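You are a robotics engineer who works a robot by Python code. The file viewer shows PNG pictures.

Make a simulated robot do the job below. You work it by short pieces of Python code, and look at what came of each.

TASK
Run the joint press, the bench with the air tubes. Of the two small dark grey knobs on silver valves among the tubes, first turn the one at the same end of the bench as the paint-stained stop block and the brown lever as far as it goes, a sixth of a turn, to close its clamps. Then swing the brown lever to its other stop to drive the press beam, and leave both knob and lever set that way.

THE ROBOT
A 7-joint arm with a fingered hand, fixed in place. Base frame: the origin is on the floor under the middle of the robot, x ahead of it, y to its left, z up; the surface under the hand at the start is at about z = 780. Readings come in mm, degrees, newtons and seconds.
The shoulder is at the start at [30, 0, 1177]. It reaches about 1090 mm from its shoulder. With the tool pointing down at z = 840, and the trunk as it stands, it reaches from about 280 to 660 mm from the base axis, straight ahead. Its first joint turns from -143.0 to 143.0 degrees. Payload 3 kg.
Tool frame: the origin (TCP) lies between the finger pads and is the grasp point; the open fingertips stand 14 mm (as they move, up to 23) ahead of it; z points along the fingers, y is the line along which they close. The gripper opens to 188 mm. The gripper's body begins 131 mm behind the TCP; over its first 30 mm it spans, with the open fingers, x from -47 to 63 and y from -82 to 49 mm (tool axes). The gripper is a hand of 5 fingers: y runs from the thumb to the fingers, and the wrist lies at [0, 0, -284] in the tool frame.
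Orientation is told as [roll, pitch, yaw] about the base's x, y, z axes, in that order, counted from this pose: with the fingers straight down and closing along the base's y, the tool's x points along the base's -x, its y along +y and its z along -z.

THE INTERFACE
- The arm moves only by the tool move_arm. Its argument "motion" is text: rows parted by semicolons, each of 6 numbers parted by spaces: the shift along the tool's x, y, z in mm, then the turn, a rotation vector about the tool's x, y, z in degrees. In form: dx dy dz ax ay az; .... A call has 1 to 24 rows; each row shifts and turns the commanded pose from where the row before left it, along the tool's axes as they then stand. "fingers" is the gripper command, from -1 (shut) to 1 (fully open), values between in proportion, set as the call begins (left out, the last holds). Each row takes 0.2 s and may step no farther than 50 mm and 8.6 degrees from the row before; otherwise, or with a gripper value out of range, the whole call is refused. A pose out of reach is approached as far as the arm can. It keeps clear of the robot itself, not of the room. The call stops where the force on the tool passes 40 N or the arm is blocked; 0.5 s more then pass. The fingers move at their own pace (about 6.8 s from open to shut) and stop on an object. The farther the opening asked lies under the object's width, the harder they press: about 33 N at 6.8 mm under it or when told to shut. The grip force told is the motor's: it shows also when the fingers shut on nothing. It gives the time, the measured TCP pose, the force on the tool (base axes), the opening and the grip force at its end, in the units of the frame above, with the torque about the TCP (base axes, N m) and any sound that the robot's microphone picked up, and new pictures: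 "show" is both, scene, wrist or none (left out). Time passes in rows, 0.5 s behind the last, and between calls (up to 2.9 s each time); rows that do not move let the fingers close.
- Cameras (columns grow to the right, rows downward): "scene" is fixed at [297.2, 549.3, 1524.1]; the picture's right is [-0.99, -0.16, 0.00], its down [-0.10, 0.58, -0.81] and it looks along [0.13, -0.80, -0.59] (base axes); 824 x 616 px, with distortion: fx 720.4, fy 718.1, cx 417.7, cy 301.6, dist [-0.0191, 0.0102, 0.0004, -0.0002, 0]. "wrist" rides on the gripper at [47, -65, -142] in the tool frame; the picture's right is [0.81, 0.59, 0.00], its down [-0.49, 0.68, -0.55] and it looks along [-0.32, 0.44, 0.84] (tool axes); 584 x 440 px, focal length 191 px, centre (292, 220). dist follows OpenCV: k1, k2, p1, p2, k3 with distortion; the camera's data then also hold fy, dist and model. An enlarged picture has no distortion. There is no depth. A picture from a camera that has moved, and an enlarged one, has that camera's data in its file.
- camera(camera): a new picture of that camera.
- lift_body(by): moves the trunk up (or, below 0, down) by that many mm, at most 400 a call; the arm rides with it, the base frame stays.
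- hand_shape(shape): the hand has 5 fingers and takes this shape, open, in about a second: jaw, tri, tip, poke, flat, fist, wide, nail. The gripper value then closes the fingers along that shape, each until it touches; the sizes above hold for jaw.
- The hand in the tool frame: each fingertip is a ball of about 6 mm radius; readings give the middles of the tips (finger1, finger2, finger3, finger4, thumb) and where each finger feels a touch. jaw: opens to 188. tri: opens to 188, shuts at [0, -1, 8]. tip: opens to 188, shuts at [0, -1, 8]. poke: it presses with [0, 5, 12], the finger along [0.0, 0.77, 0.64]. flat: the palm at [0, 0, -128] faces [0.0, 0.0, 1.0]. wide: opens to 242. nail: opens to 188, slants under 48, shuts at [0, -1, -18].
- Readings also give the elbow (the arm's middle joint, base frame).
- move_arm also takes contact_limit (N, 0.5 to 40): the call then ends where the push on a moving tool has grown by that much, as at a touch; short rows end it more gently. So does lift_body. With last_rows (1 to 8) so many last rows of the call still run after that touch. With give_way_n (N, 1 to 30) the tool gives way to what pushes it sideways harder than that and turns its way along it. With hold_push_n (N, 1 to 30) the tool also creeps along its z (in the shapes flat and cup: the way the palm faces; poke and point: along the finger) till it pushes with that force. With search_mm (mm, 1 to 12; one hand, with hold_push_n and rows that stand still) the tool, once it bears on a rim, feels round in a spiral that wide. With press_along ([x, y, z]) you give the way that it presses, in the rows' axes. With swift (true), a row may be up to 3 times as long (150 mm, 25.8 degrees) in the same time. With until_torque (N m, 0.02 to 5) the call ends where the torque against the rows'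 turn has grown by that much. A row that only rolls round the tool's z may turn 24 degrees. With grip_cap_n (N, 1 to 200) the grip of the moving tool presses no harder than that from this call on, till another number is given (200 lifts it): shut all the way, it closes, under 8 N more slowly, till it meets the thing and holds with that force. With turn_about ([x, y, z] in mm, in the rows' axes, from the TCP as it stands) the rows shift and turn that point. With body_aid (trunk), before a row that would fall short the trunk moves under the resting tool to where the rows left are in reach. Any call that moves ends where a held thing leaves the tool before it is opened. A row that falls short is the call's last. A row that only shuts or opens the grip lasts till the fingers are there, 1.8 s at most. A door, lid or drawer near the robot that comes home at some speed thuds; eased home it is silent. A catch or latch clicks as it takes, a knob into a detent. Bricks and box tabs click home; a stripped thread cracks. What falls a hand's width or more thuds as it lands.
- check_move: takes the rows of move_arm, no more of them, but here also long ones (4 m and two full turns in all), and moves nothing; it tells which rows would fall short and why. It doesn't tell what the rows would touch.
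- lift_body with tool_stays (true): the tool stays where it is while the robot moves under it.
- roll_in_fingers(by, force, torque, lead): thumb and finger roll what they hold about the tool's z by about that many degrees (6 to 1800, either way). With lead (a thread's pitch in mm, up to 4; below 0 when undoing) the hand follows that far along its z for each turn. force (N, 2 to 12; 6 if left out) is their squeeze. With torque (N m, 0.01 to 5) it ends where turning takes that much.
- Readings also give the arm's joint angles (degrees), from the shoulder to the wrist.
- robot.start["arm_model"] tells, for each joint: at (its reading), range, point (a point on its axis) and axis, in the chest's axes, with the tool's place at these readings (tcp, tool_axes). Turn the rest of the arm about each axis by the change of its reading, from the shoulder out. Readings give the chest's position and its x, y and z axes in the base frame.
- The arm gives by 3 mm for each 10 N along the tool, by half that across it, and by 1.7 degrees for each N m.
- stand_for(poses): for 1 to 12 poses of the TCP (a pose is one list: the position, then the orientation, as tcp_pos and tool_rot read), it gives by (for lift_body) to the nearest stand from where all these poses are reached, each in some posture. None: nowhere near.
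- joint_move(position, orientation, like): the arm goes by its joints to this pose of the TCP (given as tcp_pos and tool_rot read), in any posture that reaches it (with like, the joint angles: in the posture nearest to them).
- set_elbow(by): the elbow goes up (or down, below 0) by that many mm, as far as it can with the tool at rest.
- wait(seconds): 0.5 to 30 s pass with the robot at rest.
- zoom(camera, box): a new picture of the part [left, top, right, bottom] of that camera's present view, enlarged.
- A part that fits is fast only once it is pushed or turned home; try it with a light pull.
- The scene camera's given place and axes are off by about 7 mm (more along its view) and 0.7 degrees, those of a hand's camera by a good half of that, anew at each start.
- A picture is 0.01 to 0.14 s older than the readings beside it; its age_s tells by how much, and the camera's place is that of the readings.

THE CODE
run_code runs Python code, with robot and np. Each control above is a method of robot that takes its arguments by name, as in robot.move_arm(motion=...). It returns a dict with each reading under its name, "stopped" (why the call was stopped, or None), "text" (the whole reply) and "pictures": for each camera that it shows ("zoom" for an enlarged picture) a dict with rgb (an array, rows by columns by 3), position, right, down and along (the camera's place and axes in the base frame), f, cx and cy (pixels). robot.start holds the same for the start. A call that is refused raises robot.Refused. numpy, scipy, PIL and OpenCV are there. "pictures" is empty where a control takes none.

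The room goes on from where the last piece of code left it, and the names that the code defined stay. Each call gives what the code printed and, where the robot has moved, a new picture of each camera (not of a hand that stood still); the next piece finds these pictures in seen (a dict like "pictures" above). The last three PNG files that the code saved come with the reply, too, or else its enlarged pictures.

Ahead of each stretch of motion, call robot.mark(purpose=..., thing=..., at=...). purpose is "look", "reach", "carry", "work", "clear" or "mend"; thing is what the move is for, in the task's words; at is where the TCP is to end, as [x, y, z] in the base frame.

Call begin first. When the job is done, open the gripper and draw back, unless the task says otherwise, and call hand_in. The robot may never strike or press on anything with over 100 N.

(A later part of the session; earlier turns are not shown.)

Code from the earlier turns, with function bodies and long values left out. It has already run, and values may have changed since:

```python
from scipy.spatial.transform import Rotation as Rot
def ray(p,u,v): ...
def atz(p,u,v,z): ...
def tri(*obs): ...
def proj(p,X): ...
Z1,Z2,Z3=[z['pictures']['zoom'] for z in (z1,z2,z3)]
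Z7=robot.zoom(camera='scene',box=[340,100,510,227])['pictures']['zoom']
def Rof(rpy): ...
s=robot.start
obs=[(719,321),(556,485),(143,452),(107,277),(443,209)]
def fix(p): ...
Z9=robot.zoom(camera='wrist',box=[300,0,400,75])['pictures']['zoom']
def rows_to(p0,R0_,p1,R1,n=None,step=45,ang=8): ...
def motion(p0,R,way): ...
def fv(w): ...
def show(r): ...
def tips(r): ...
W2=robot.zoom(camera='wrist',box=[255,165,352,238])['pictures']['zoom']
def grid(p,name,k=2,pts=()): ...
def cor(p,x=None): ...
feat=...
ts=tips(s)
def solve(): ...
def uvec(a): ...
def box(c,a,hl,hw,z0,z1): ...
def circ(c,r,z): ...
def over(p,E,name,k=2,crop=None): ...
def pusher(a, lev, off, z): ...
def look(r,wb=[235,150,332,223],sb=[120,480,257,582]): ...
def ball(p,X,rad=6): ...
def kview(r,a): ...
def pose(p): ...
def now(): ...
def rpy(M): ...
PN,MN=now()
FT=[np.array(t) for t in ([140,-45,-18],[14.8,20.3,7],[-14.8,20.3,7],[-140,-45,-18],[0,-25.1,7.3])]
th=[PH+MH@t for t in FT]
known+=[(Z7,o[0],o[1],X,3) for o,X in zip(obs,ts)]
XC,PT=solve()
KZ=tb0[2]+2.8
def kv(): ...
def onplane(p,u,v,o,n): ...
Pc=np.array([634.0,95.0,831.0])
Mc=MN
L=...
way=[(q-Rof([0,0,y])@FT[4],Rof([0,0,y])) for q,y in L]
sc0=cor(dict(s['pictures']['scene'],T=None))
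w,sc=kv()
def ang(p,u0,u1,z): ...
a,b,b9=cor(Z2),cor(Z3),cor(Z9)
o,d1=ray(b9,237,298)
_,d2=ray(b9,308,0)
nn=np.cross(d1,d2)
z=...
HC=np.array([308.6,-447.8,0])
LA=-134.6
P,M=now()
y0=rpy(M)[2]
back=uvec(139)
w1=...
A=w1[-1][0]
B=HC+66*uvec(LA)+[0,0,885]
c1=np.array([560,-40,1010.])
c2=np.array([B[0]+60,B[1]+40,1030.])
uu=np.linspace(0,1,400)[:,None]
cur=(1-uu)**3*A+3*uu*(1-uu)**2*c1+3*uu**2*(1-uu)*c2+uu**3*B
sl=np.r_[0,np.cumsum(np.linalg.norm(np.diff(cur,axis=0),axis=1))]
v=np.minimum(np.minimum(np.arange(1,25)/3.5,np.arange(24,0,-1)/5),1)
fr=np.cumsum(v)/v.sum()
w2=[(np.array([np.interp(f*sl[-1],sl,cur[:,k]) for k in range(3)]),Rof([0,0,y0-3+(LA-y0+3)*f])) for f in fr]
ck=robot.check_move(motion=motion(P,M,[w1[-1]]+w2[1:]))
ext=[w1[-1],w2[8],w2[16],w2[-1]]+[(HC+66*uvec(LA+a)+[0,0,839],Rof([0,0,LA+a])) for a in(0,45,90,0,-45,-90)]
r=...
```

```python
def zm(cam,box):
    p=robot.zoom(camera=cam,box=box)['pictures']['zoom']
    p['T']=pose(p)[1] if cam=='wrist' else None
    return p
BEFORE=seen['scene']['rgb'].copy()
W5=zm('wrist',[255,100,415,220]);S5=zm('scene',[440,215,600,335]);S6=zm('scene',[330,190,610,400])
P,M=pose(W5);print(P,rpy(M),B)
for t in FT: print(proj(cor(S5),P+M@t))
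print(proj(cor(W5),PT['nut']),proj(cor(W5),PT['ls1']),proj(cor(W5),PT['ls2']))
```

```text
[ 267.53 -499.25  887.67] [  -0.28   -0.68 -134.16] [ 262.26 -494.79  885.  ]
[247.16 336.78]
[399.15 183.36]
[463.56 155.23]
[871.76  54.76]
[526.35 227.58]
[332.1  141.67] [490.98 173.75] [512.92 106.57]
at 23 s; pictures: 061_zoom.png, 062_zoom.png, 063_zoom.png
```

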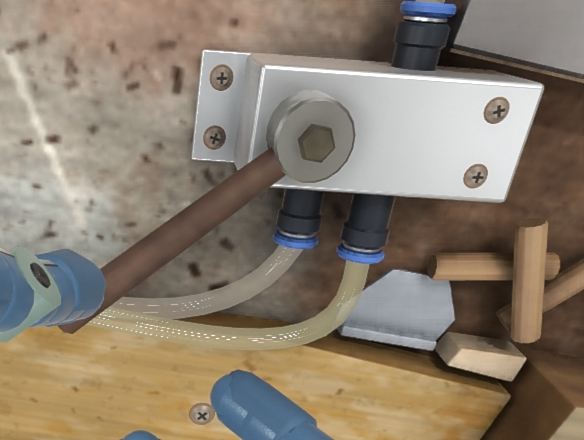

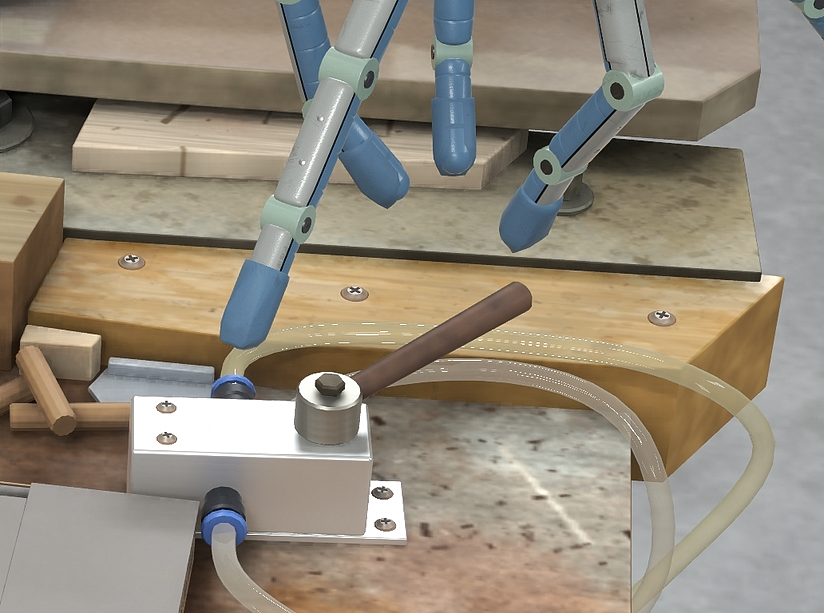

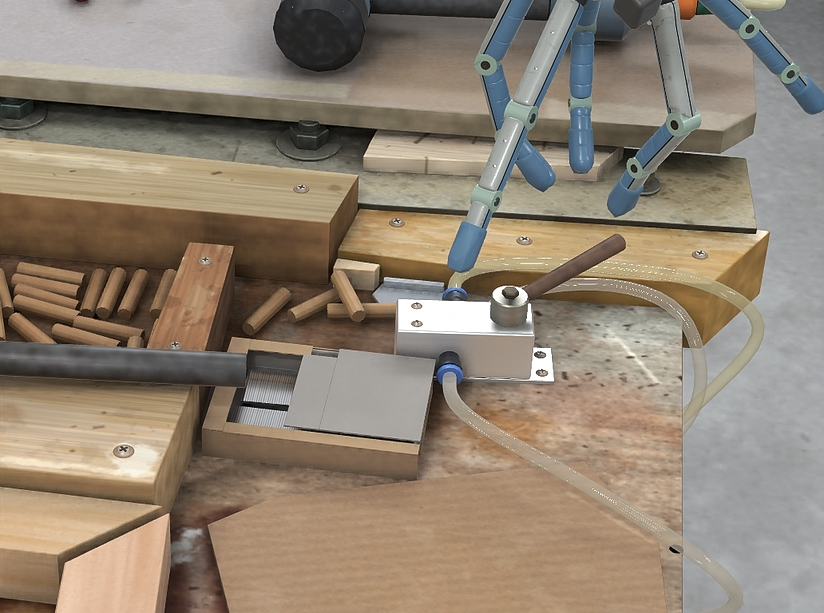

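```python
featK,knownK=feat,known;XK=XC.copy()
feat={'nut':[(Z2,376,245),(Z3,330,236),(W5,316,143)],'ls1':[(Z2,187,274),(Z3,207,330),(W5,476,177)],'ls2':[(Z2,187,311),(Z3,233,367),(W5,497,111)],'railscrew':[(S5,355,291),(W5,202,414)],'ps1':[(S5,382,491),(W5,213,138)],'ps2':[(S5,385,523),(W5,221,77)]}
tl=[P+M@t for t in FT]
known=[(W2,463/2,707/2,th[2],4),(W2,385,261,th[1],4),(W2,132,87,th[4],8),(S5,394,190,tl[1],2),(S5,455,160,tl[2],2),(S5,517,234,tl[4],2)]+[(Z7,o[0],o[1],X,5) for o,X in zip(obs,ts)]
XC,PL=solve()
for k,v in PL.items(): print(k,v)
a,b=cor(Z2),cor(W5)
o,d1=ray(b,275,165);_,d2=ray(b,110,285);nn=np.cross(d1,d2)
rod=[onplane(a,*uv,o,nn) for uv in((412,250),(500,201),(596,148))];print(rod)
d=rod[2]-rod[0];print(np.degrees(np.arctan2(d[1],d[0])))
b9=cor(Z9);o,d1=ray(b9,237,298);_,d2=ray(b9,308,0);nn=np.cross(d1,d2)
print([onplane(a,*uv,o,nn) for uv in((412,250),(500,201),(596,148))])
c=cor(S6);f=atz(c,357,209,PL['railscrew'][2]-1);print('beam foot',f,'top',onplane(c,358,177,f,np.array([0,1.,0])))
zt=onplane(c,358,177,f,np.array([0,1.,0]))[2];print(atz(c,333,221,zt))
```

```text
[ 1.79  4.61  5.63 -0.22  0.55 -0.31 -1.48  0.26 -3.95 -0.14  0.12  0.12] 7.456679444062875
[ 0.3   0.77  0.94 -0.44  1.1  -0.63 -0.42  0.07 -1.13 -0.48  0.39  0.41
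  0.48  0.35  0.28  0.1   0.52  0.45 -0.15 -0.03  0.13 -0.07 -0.05 -0.02
 -0.1  -0.12 -0.14 -0.08 -0.12 -0.2   0.13  0.07  0.14  0.07  0.14  0.04
  0.14  0.05 -0.08 -0.02 -0.08 -0.02 -0.57  0.28  0.21 -0.32 -0.97 -0.26
 -1.27 -0.67  0.4   0.31  1.18 -0.03 -0.71  1.2  -0.41  0.02 -0.07 -0.86
 -0.3  -0.22 -0.35  0.01]
nut [ 305.81 -447.99  837.71]
ls1 [ 359.64 -451.43  818.82]
ls2 [ 357.84 -433.65  818.52]
railscrew [ 300.93 -552.59  805.71]
ps1 [ 284.9 -459.   787.3]
ps2 [ 283.14 -441.08  787.34]
[array([ 295.82, -458.69,  829.92]), array([ 271.89, -482.4 ,  833.88]), array([ 245.14, -509.01,  838.06])]
-135.20092075089963
[array([ 295.82, -457.97,  830.42]), array([ 271.9 , -481.85,  834.25]), array([ 245.16, -508.52,  838.38])]
beam foot [ 408.96 -570.43  804.71] top [ 409.22 -570.43  828.73]
[ 418.17 -517.13  828.73]
at 23 s; pictures: none, as the robot has not moved
```

```python
HC=np.array([305.8,-448.1,0]);LA=-135.
def lp(a,rr=66,z=841.): 
    Q=Rof([0,0,LA+a]);return HC+rr*uvec(LA+a)+[0,0,z]+Q[:,1]*1.1,Q
G,GM=lp(0)
P,M=now()
way=[];n=6
for i in range(1,n+1):
    t=i/n;u=t*t*(3-2*t);c=np.array([G[0],G[1],875.])
    way.append(((1-u)**2*P+2*u*(1-u)*c+u*u*G,M@Rot.from_rotvec(Rot.from_matrix(M.T@GM).as_rotvec()*u).as_matrix()))
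robot.mark(purpose='reach',thing='brown lever',at=[float(x) for x in G])
r=robot.move_arm(motion=motion(P,M,way),contact_limit=6,fingers=fv(28));show(r)
P,M=now();print(P,rpy(M),G)
W6=zm('wrist',[255,120,415,240]);S7=zm('scene',[460,225,597,327])
```

```text
time: 25.9
tcp_pos: [261.3, -494.8, 842.5]
tool_rot: [0.1, 0.3, -134.7]
ft_force: [-0.1, 0.2, -0.1]
wrist_torque: [-0.02, -0.01, 0.01]
gripper_width: 28.4
grasp_force: 0.0
shape: tip
fingertips: [[135.5, -43.6, -15.6], [11.8, 15.8, 8.1], [-12.3, 16.0, 8.0], [-135.6, -44.3, -16.1], [-0.3, -20.5, 7.1]]
joint angles: [41.1, 27.7, 18.0, 12.0, -5.2, 16.0, -28.8]
elbow: [218.9, -364.3, 1314.5]
joints allow a turn about the tool's z of: [210.0, -150.0]
trunk travel left (down, up): [-285.0, 205.0]
chest position: [0.1, 0.0, 1261.5]
chest axes: [[1.0, 0.0, 0.0], [0.0, 1.0, 0.0], [0.0, 0.0, 1.0]]
[ 260.84 -495.22  839.71] [   0.18    0.01 -134.6 ] [ 259.91 -495.55  841.  ]
at 26 s; pictures: scene, wrist, 067_zoom.png, 068_zoom.png
```

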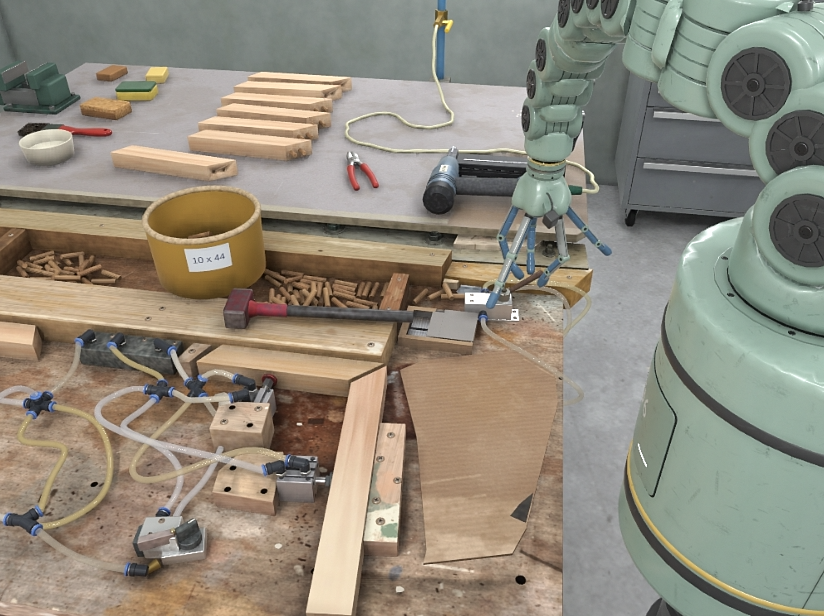

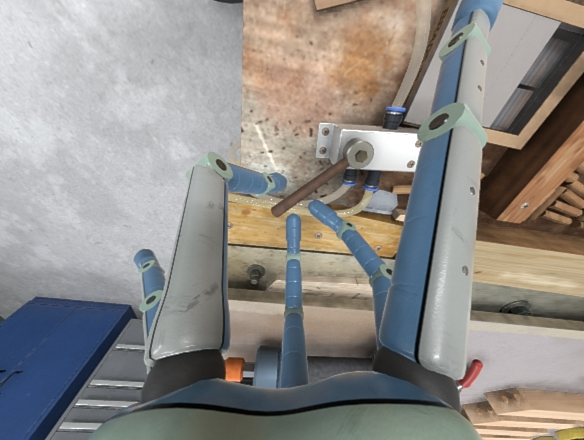

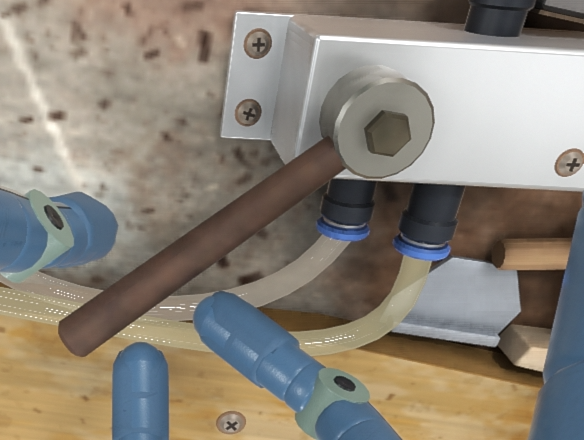

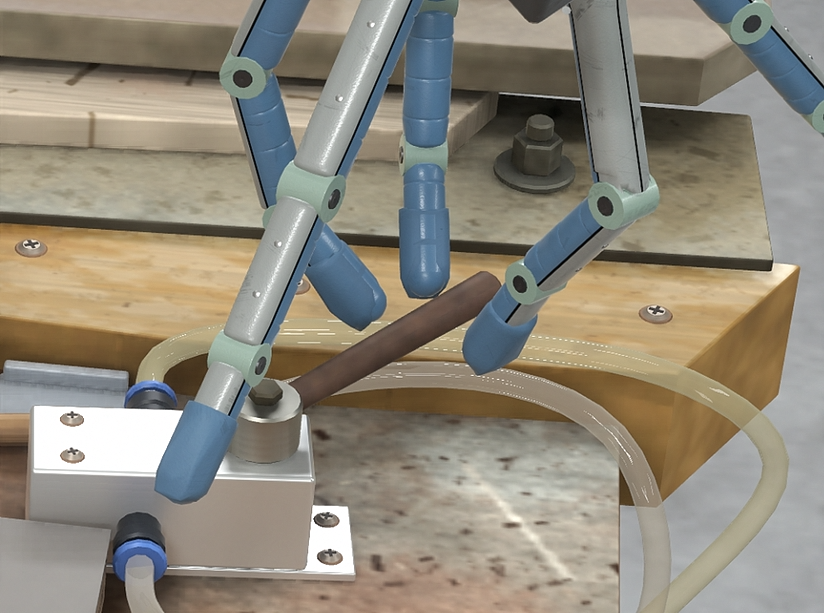

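```python
r=robot.move_arm(motion='0 0 0 0 0 0',fingers=-1,grip_cap_n=10);show(r)
robot.mark(purpose='work',thing='brown lever',at=[float(x) for x in lp(-60)[0]])
way=[lp(a) for a in [-1.5,-3.5,-6]+list(range(-10,-101,-5))]
r=robot.move_arm(motion=motion(G,GM,way),contact_limit=9);show(r)
P,M=now();print(P,rpy(M))
W6=zm('wrist',[255,120,415,240]);S7=zm('scene',[460,245,597,347])
```

```text
time: 27.6
tcp_pos: [261.5, -495.0, 842.1]
tool_rot: [0.1, 0.3, -134.7]
ft_force: [1.5, -0.6, -0.1]
mean force: [0.52, -0.31, -0.16]
wrist_torque: [-0.03, -0.03, -0.01]
gripper_width: 8.9
grasp_force: 10.3
shape: tip
fingertips: [[120.1, -39.1, -3.6], [5.9, 7.7, 7.5], [-5.9, 7.8, 6.5], [-121.7, -38.4, -4.0], [-0.1, -9.7, 6.8]]
touch: [-, [5.3, 4.3, 7.3], [-5.0, 3.8, 7.6], -, [0.0, -7.2, 7.3]]
joint angles: [41.1, 27.7, 18.0, 11.9, -5.1, 16.0, -28.9]
elbow: [219.7, -365.5, 1312.3]
joints allow a turn about the tool's z of: [210.0, -150.0]
trunk travel left (down, up): [-285.0, 205.0]
chest position: [0.2, -0.1, 1261.5]
chest axes: [[1.0, 0.0, -0.0001], [0.0, 1.0, 0.0001], [0.0001, -0.0001, 1.0]]
time: 31.3
tcp_pos: [242.3, -443.9, 841.0]
tool_rot: [0.3, 0.1, 171.5]
ft_force: [-0.8, -4.0, 0.1]
wrist_torque: [-0.05, 0.02, 0.02]
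gripper_width: 9.0
grasp_force: 10.1
shape: tip
fingertips: [[101.7, -32.8, 4.7], [4.7, 8.9, 7.0], [-6.3, 7.8, 7.9], [-118.7, -39.7, -1.5], [-0.1, -9.7, 6.8]]
touch: [-, [4.3, 3.7, 6.8], [-5.8, 4.5, 7.0], -, [-0.6, -6.1, 6.3]]
joint angles: [28.7, 24.7, 29.6, 15.4, -22.2, 12.8, 29.3]
elbow: [200.5, -335.5, 1330.8]
joints allow a turn about the tool's z of: [150.0, -200.0]
trunk travel left (down, up): [-285.0, 205.0]
chest position: [0.2, -0.2, 1261.5]
chest axes: [[1.0, 0.0, -0.0001], [0.0, 1.0, 0.0001], [0.0001, -0.0001, 1.0]]
heard: click
stopped in row 14: the force on the tool changed by as much as was asked; the commanded pose now lies on the row's line, as far along as the tool got
[ 241.6  -444.25  840.62] [  0.34  -0.02 171.43]
at 31 s; pictures: scene, wrist, 073_zoom.png, 074_zoom.png
```

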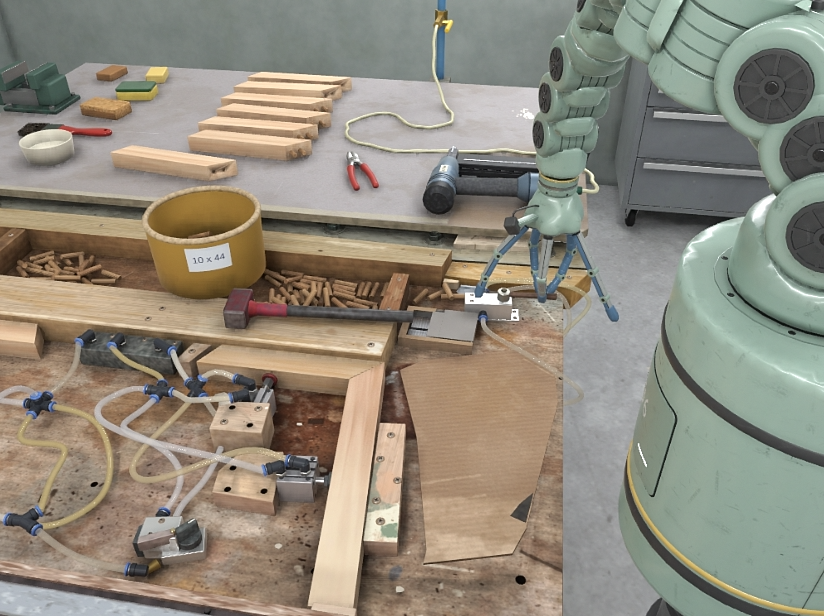

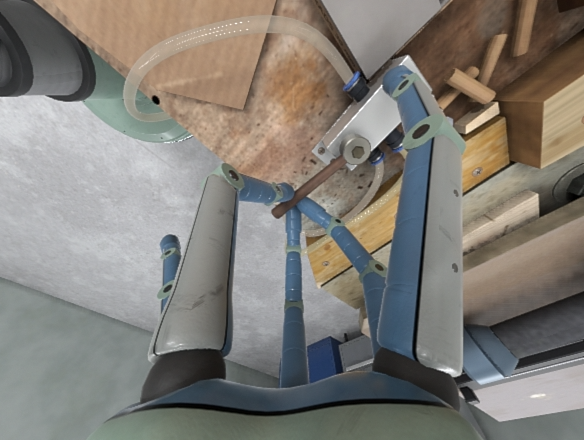

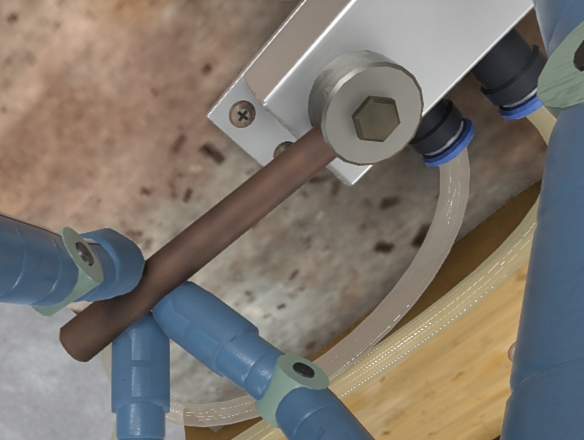

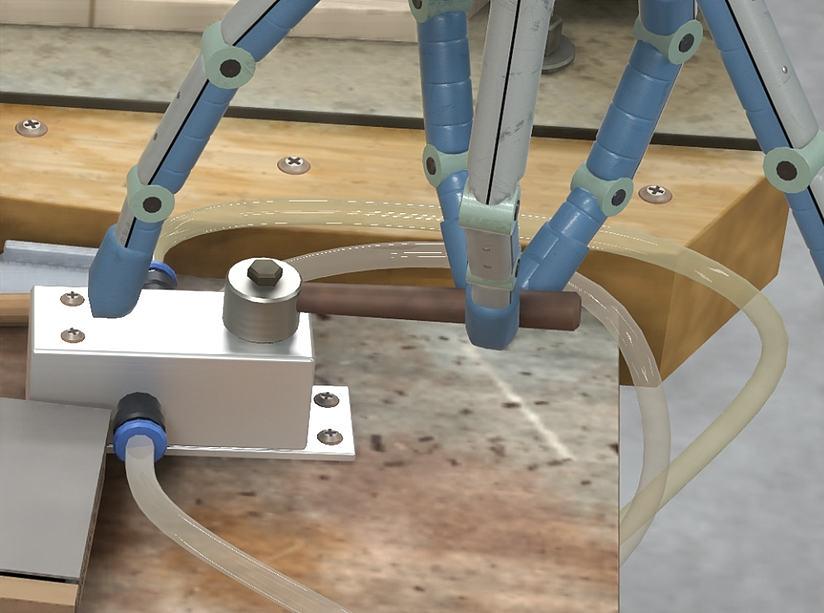

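```python
a,b=cor(S7),cor(W6)
nut=tri((a,265,269),(b,377,122));end=tri((a,578,312),(b,73,347));print(nut,end)
d=end[0]-nut[0];print(np.degrees(np.arctan2(d[1],d[0])))
d=atz(a,578,312,838.2)-atz(a,265,269,837.7);print(np.degrees(np.arctan2(d[1],d[0])))
zm('scene',[200,340,420,505]);zm('scene',[0,400,420,616])
```

```text
(array([ 306.32, -449.15,  836.78]), [0.3, 0.3]) (array([ 219.81, -442.01,  836.98]), [0.9, 0.9])
175.2845966653939
175.6780151142757
at 31 s; pictures: 076_zoom.png, 077_zoom.png
```

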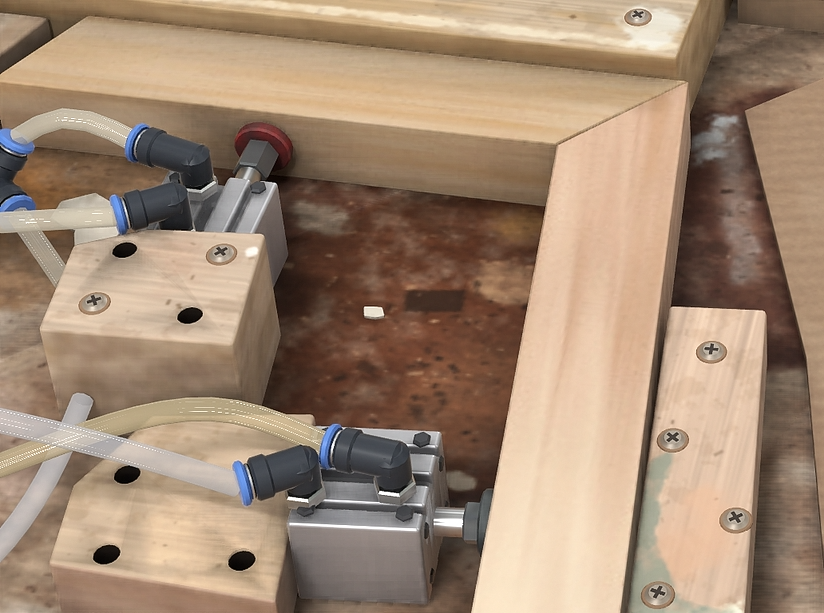

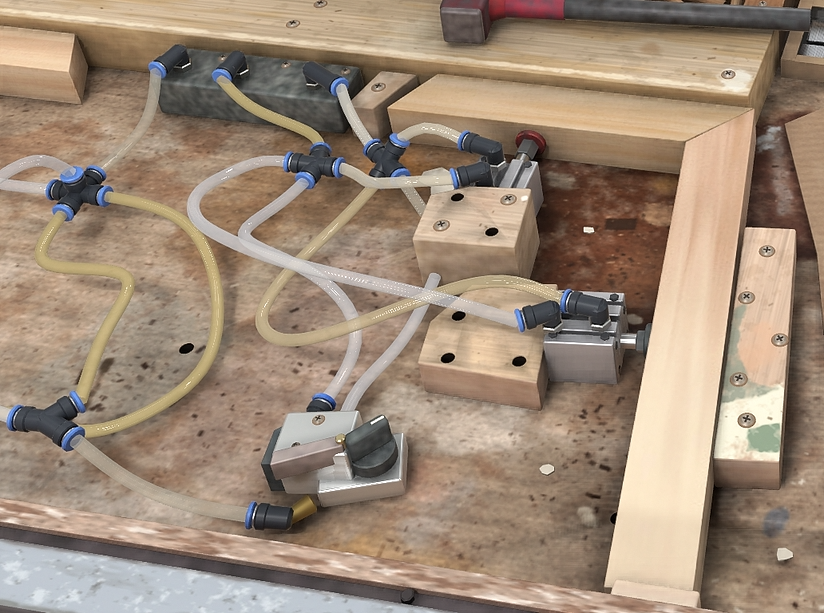

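```python
robot.mark(purpose='clear',thing='brown lever',at=[float(P[0]),float(P[1]),float(P[2]+150)])
r=robot.move_arm(motion='0 1 0 0 0 0; 0 1 0 0 0 0; 0 0 0 0 0 0; 0 0 -2 0 0 0; 0 0 -8 0 0 0; 0 0 -18 0 0 0; 0 0 -30 0 0 0; 0 0 -36 0 0 0; 0 0 -30 0 0 0; 0 0 -18 0 0 0; 0 0 -8 0 0 0',fingers=fv(70));show(r)
S8=zm('scene',[460,245,597,347]);S9=zm('scene',[120,480,257,582])
```

```text
time: 33.9
tcp_pos: [239.8, -443.8, 991.7]
tool_rot: [0.2, 0.1, 171.6]
ft_force: [0.0, 0.5, 0.8]
wrist_torque: [-0.03, 0.02, 0.0]
gripper_width: 69.5
grasp_force: 0.0
shape: tip
fingertips: [[138.0, -44.7, -19.0], [24.5, 33.0, 8.7], [-24.1, 32.8, 7.3], [-128.8, -43.0, -9.9], [0.0, -41.4, 7.1]]
joint angles: [34.2, 15.4, 29.1, 18.1, -46.1, 18.1, 46.0]
elbow: [145.5, -323.9, 1450.4]
joints allow a turn about the tool's z of: [130.0, -210.0]
trunk travel left (down, up): [-285.0, 205.0]
chest position: [0.2, 0.0, 1261.6]
chest axes: [[1.0, 0.0, -0.0001], [0.0, 1.0, 0.0], [0.0001, 0.0, 1.0]]
at 34 s; pictures: scene, wrist, 079_zoom.png, 080_zoom.png
```

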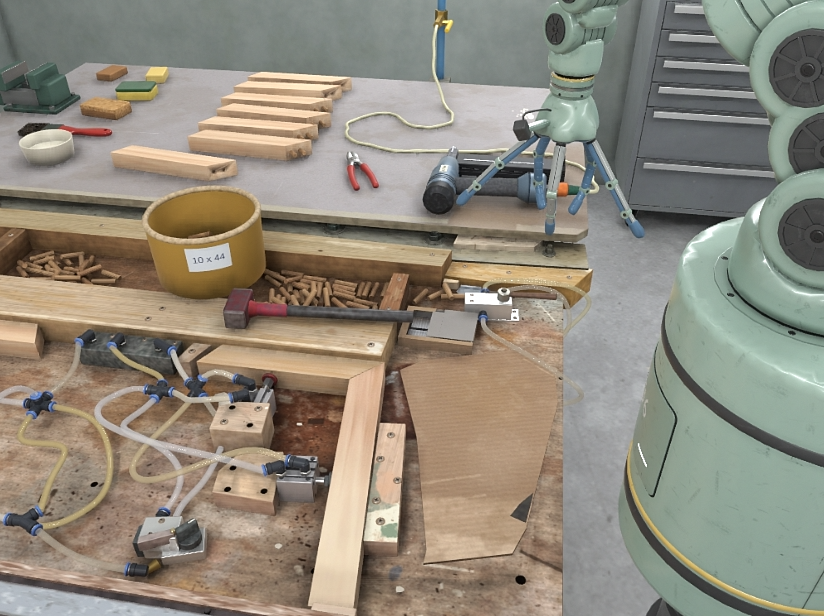

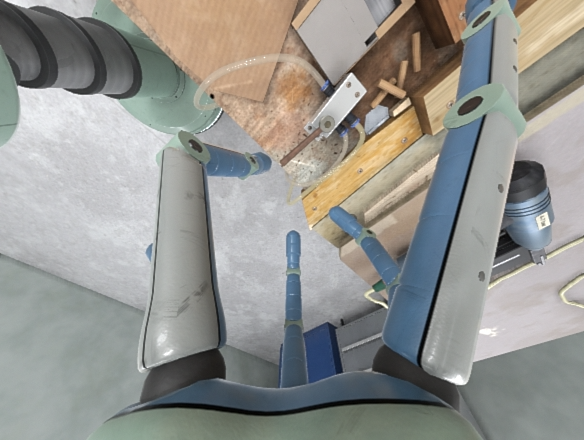

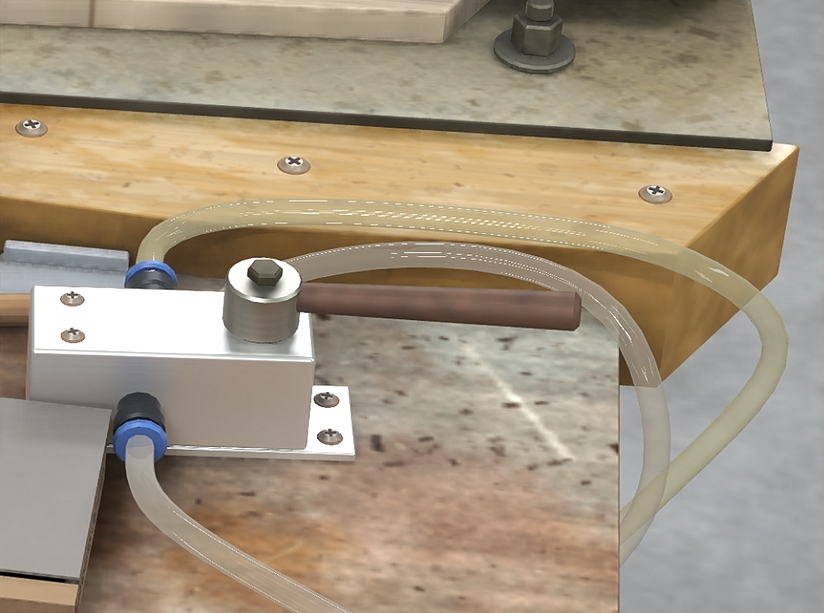

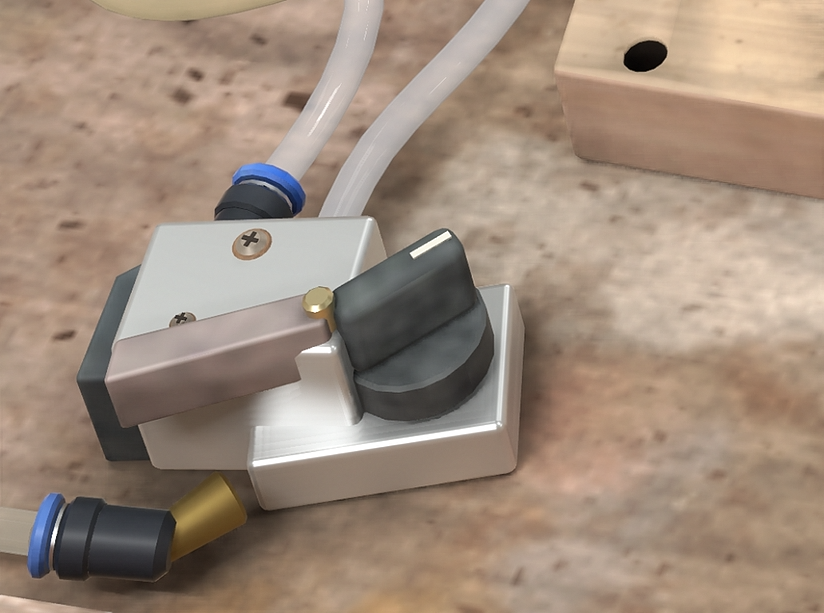

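Request:
hand_in()

```text
Handed in.
```

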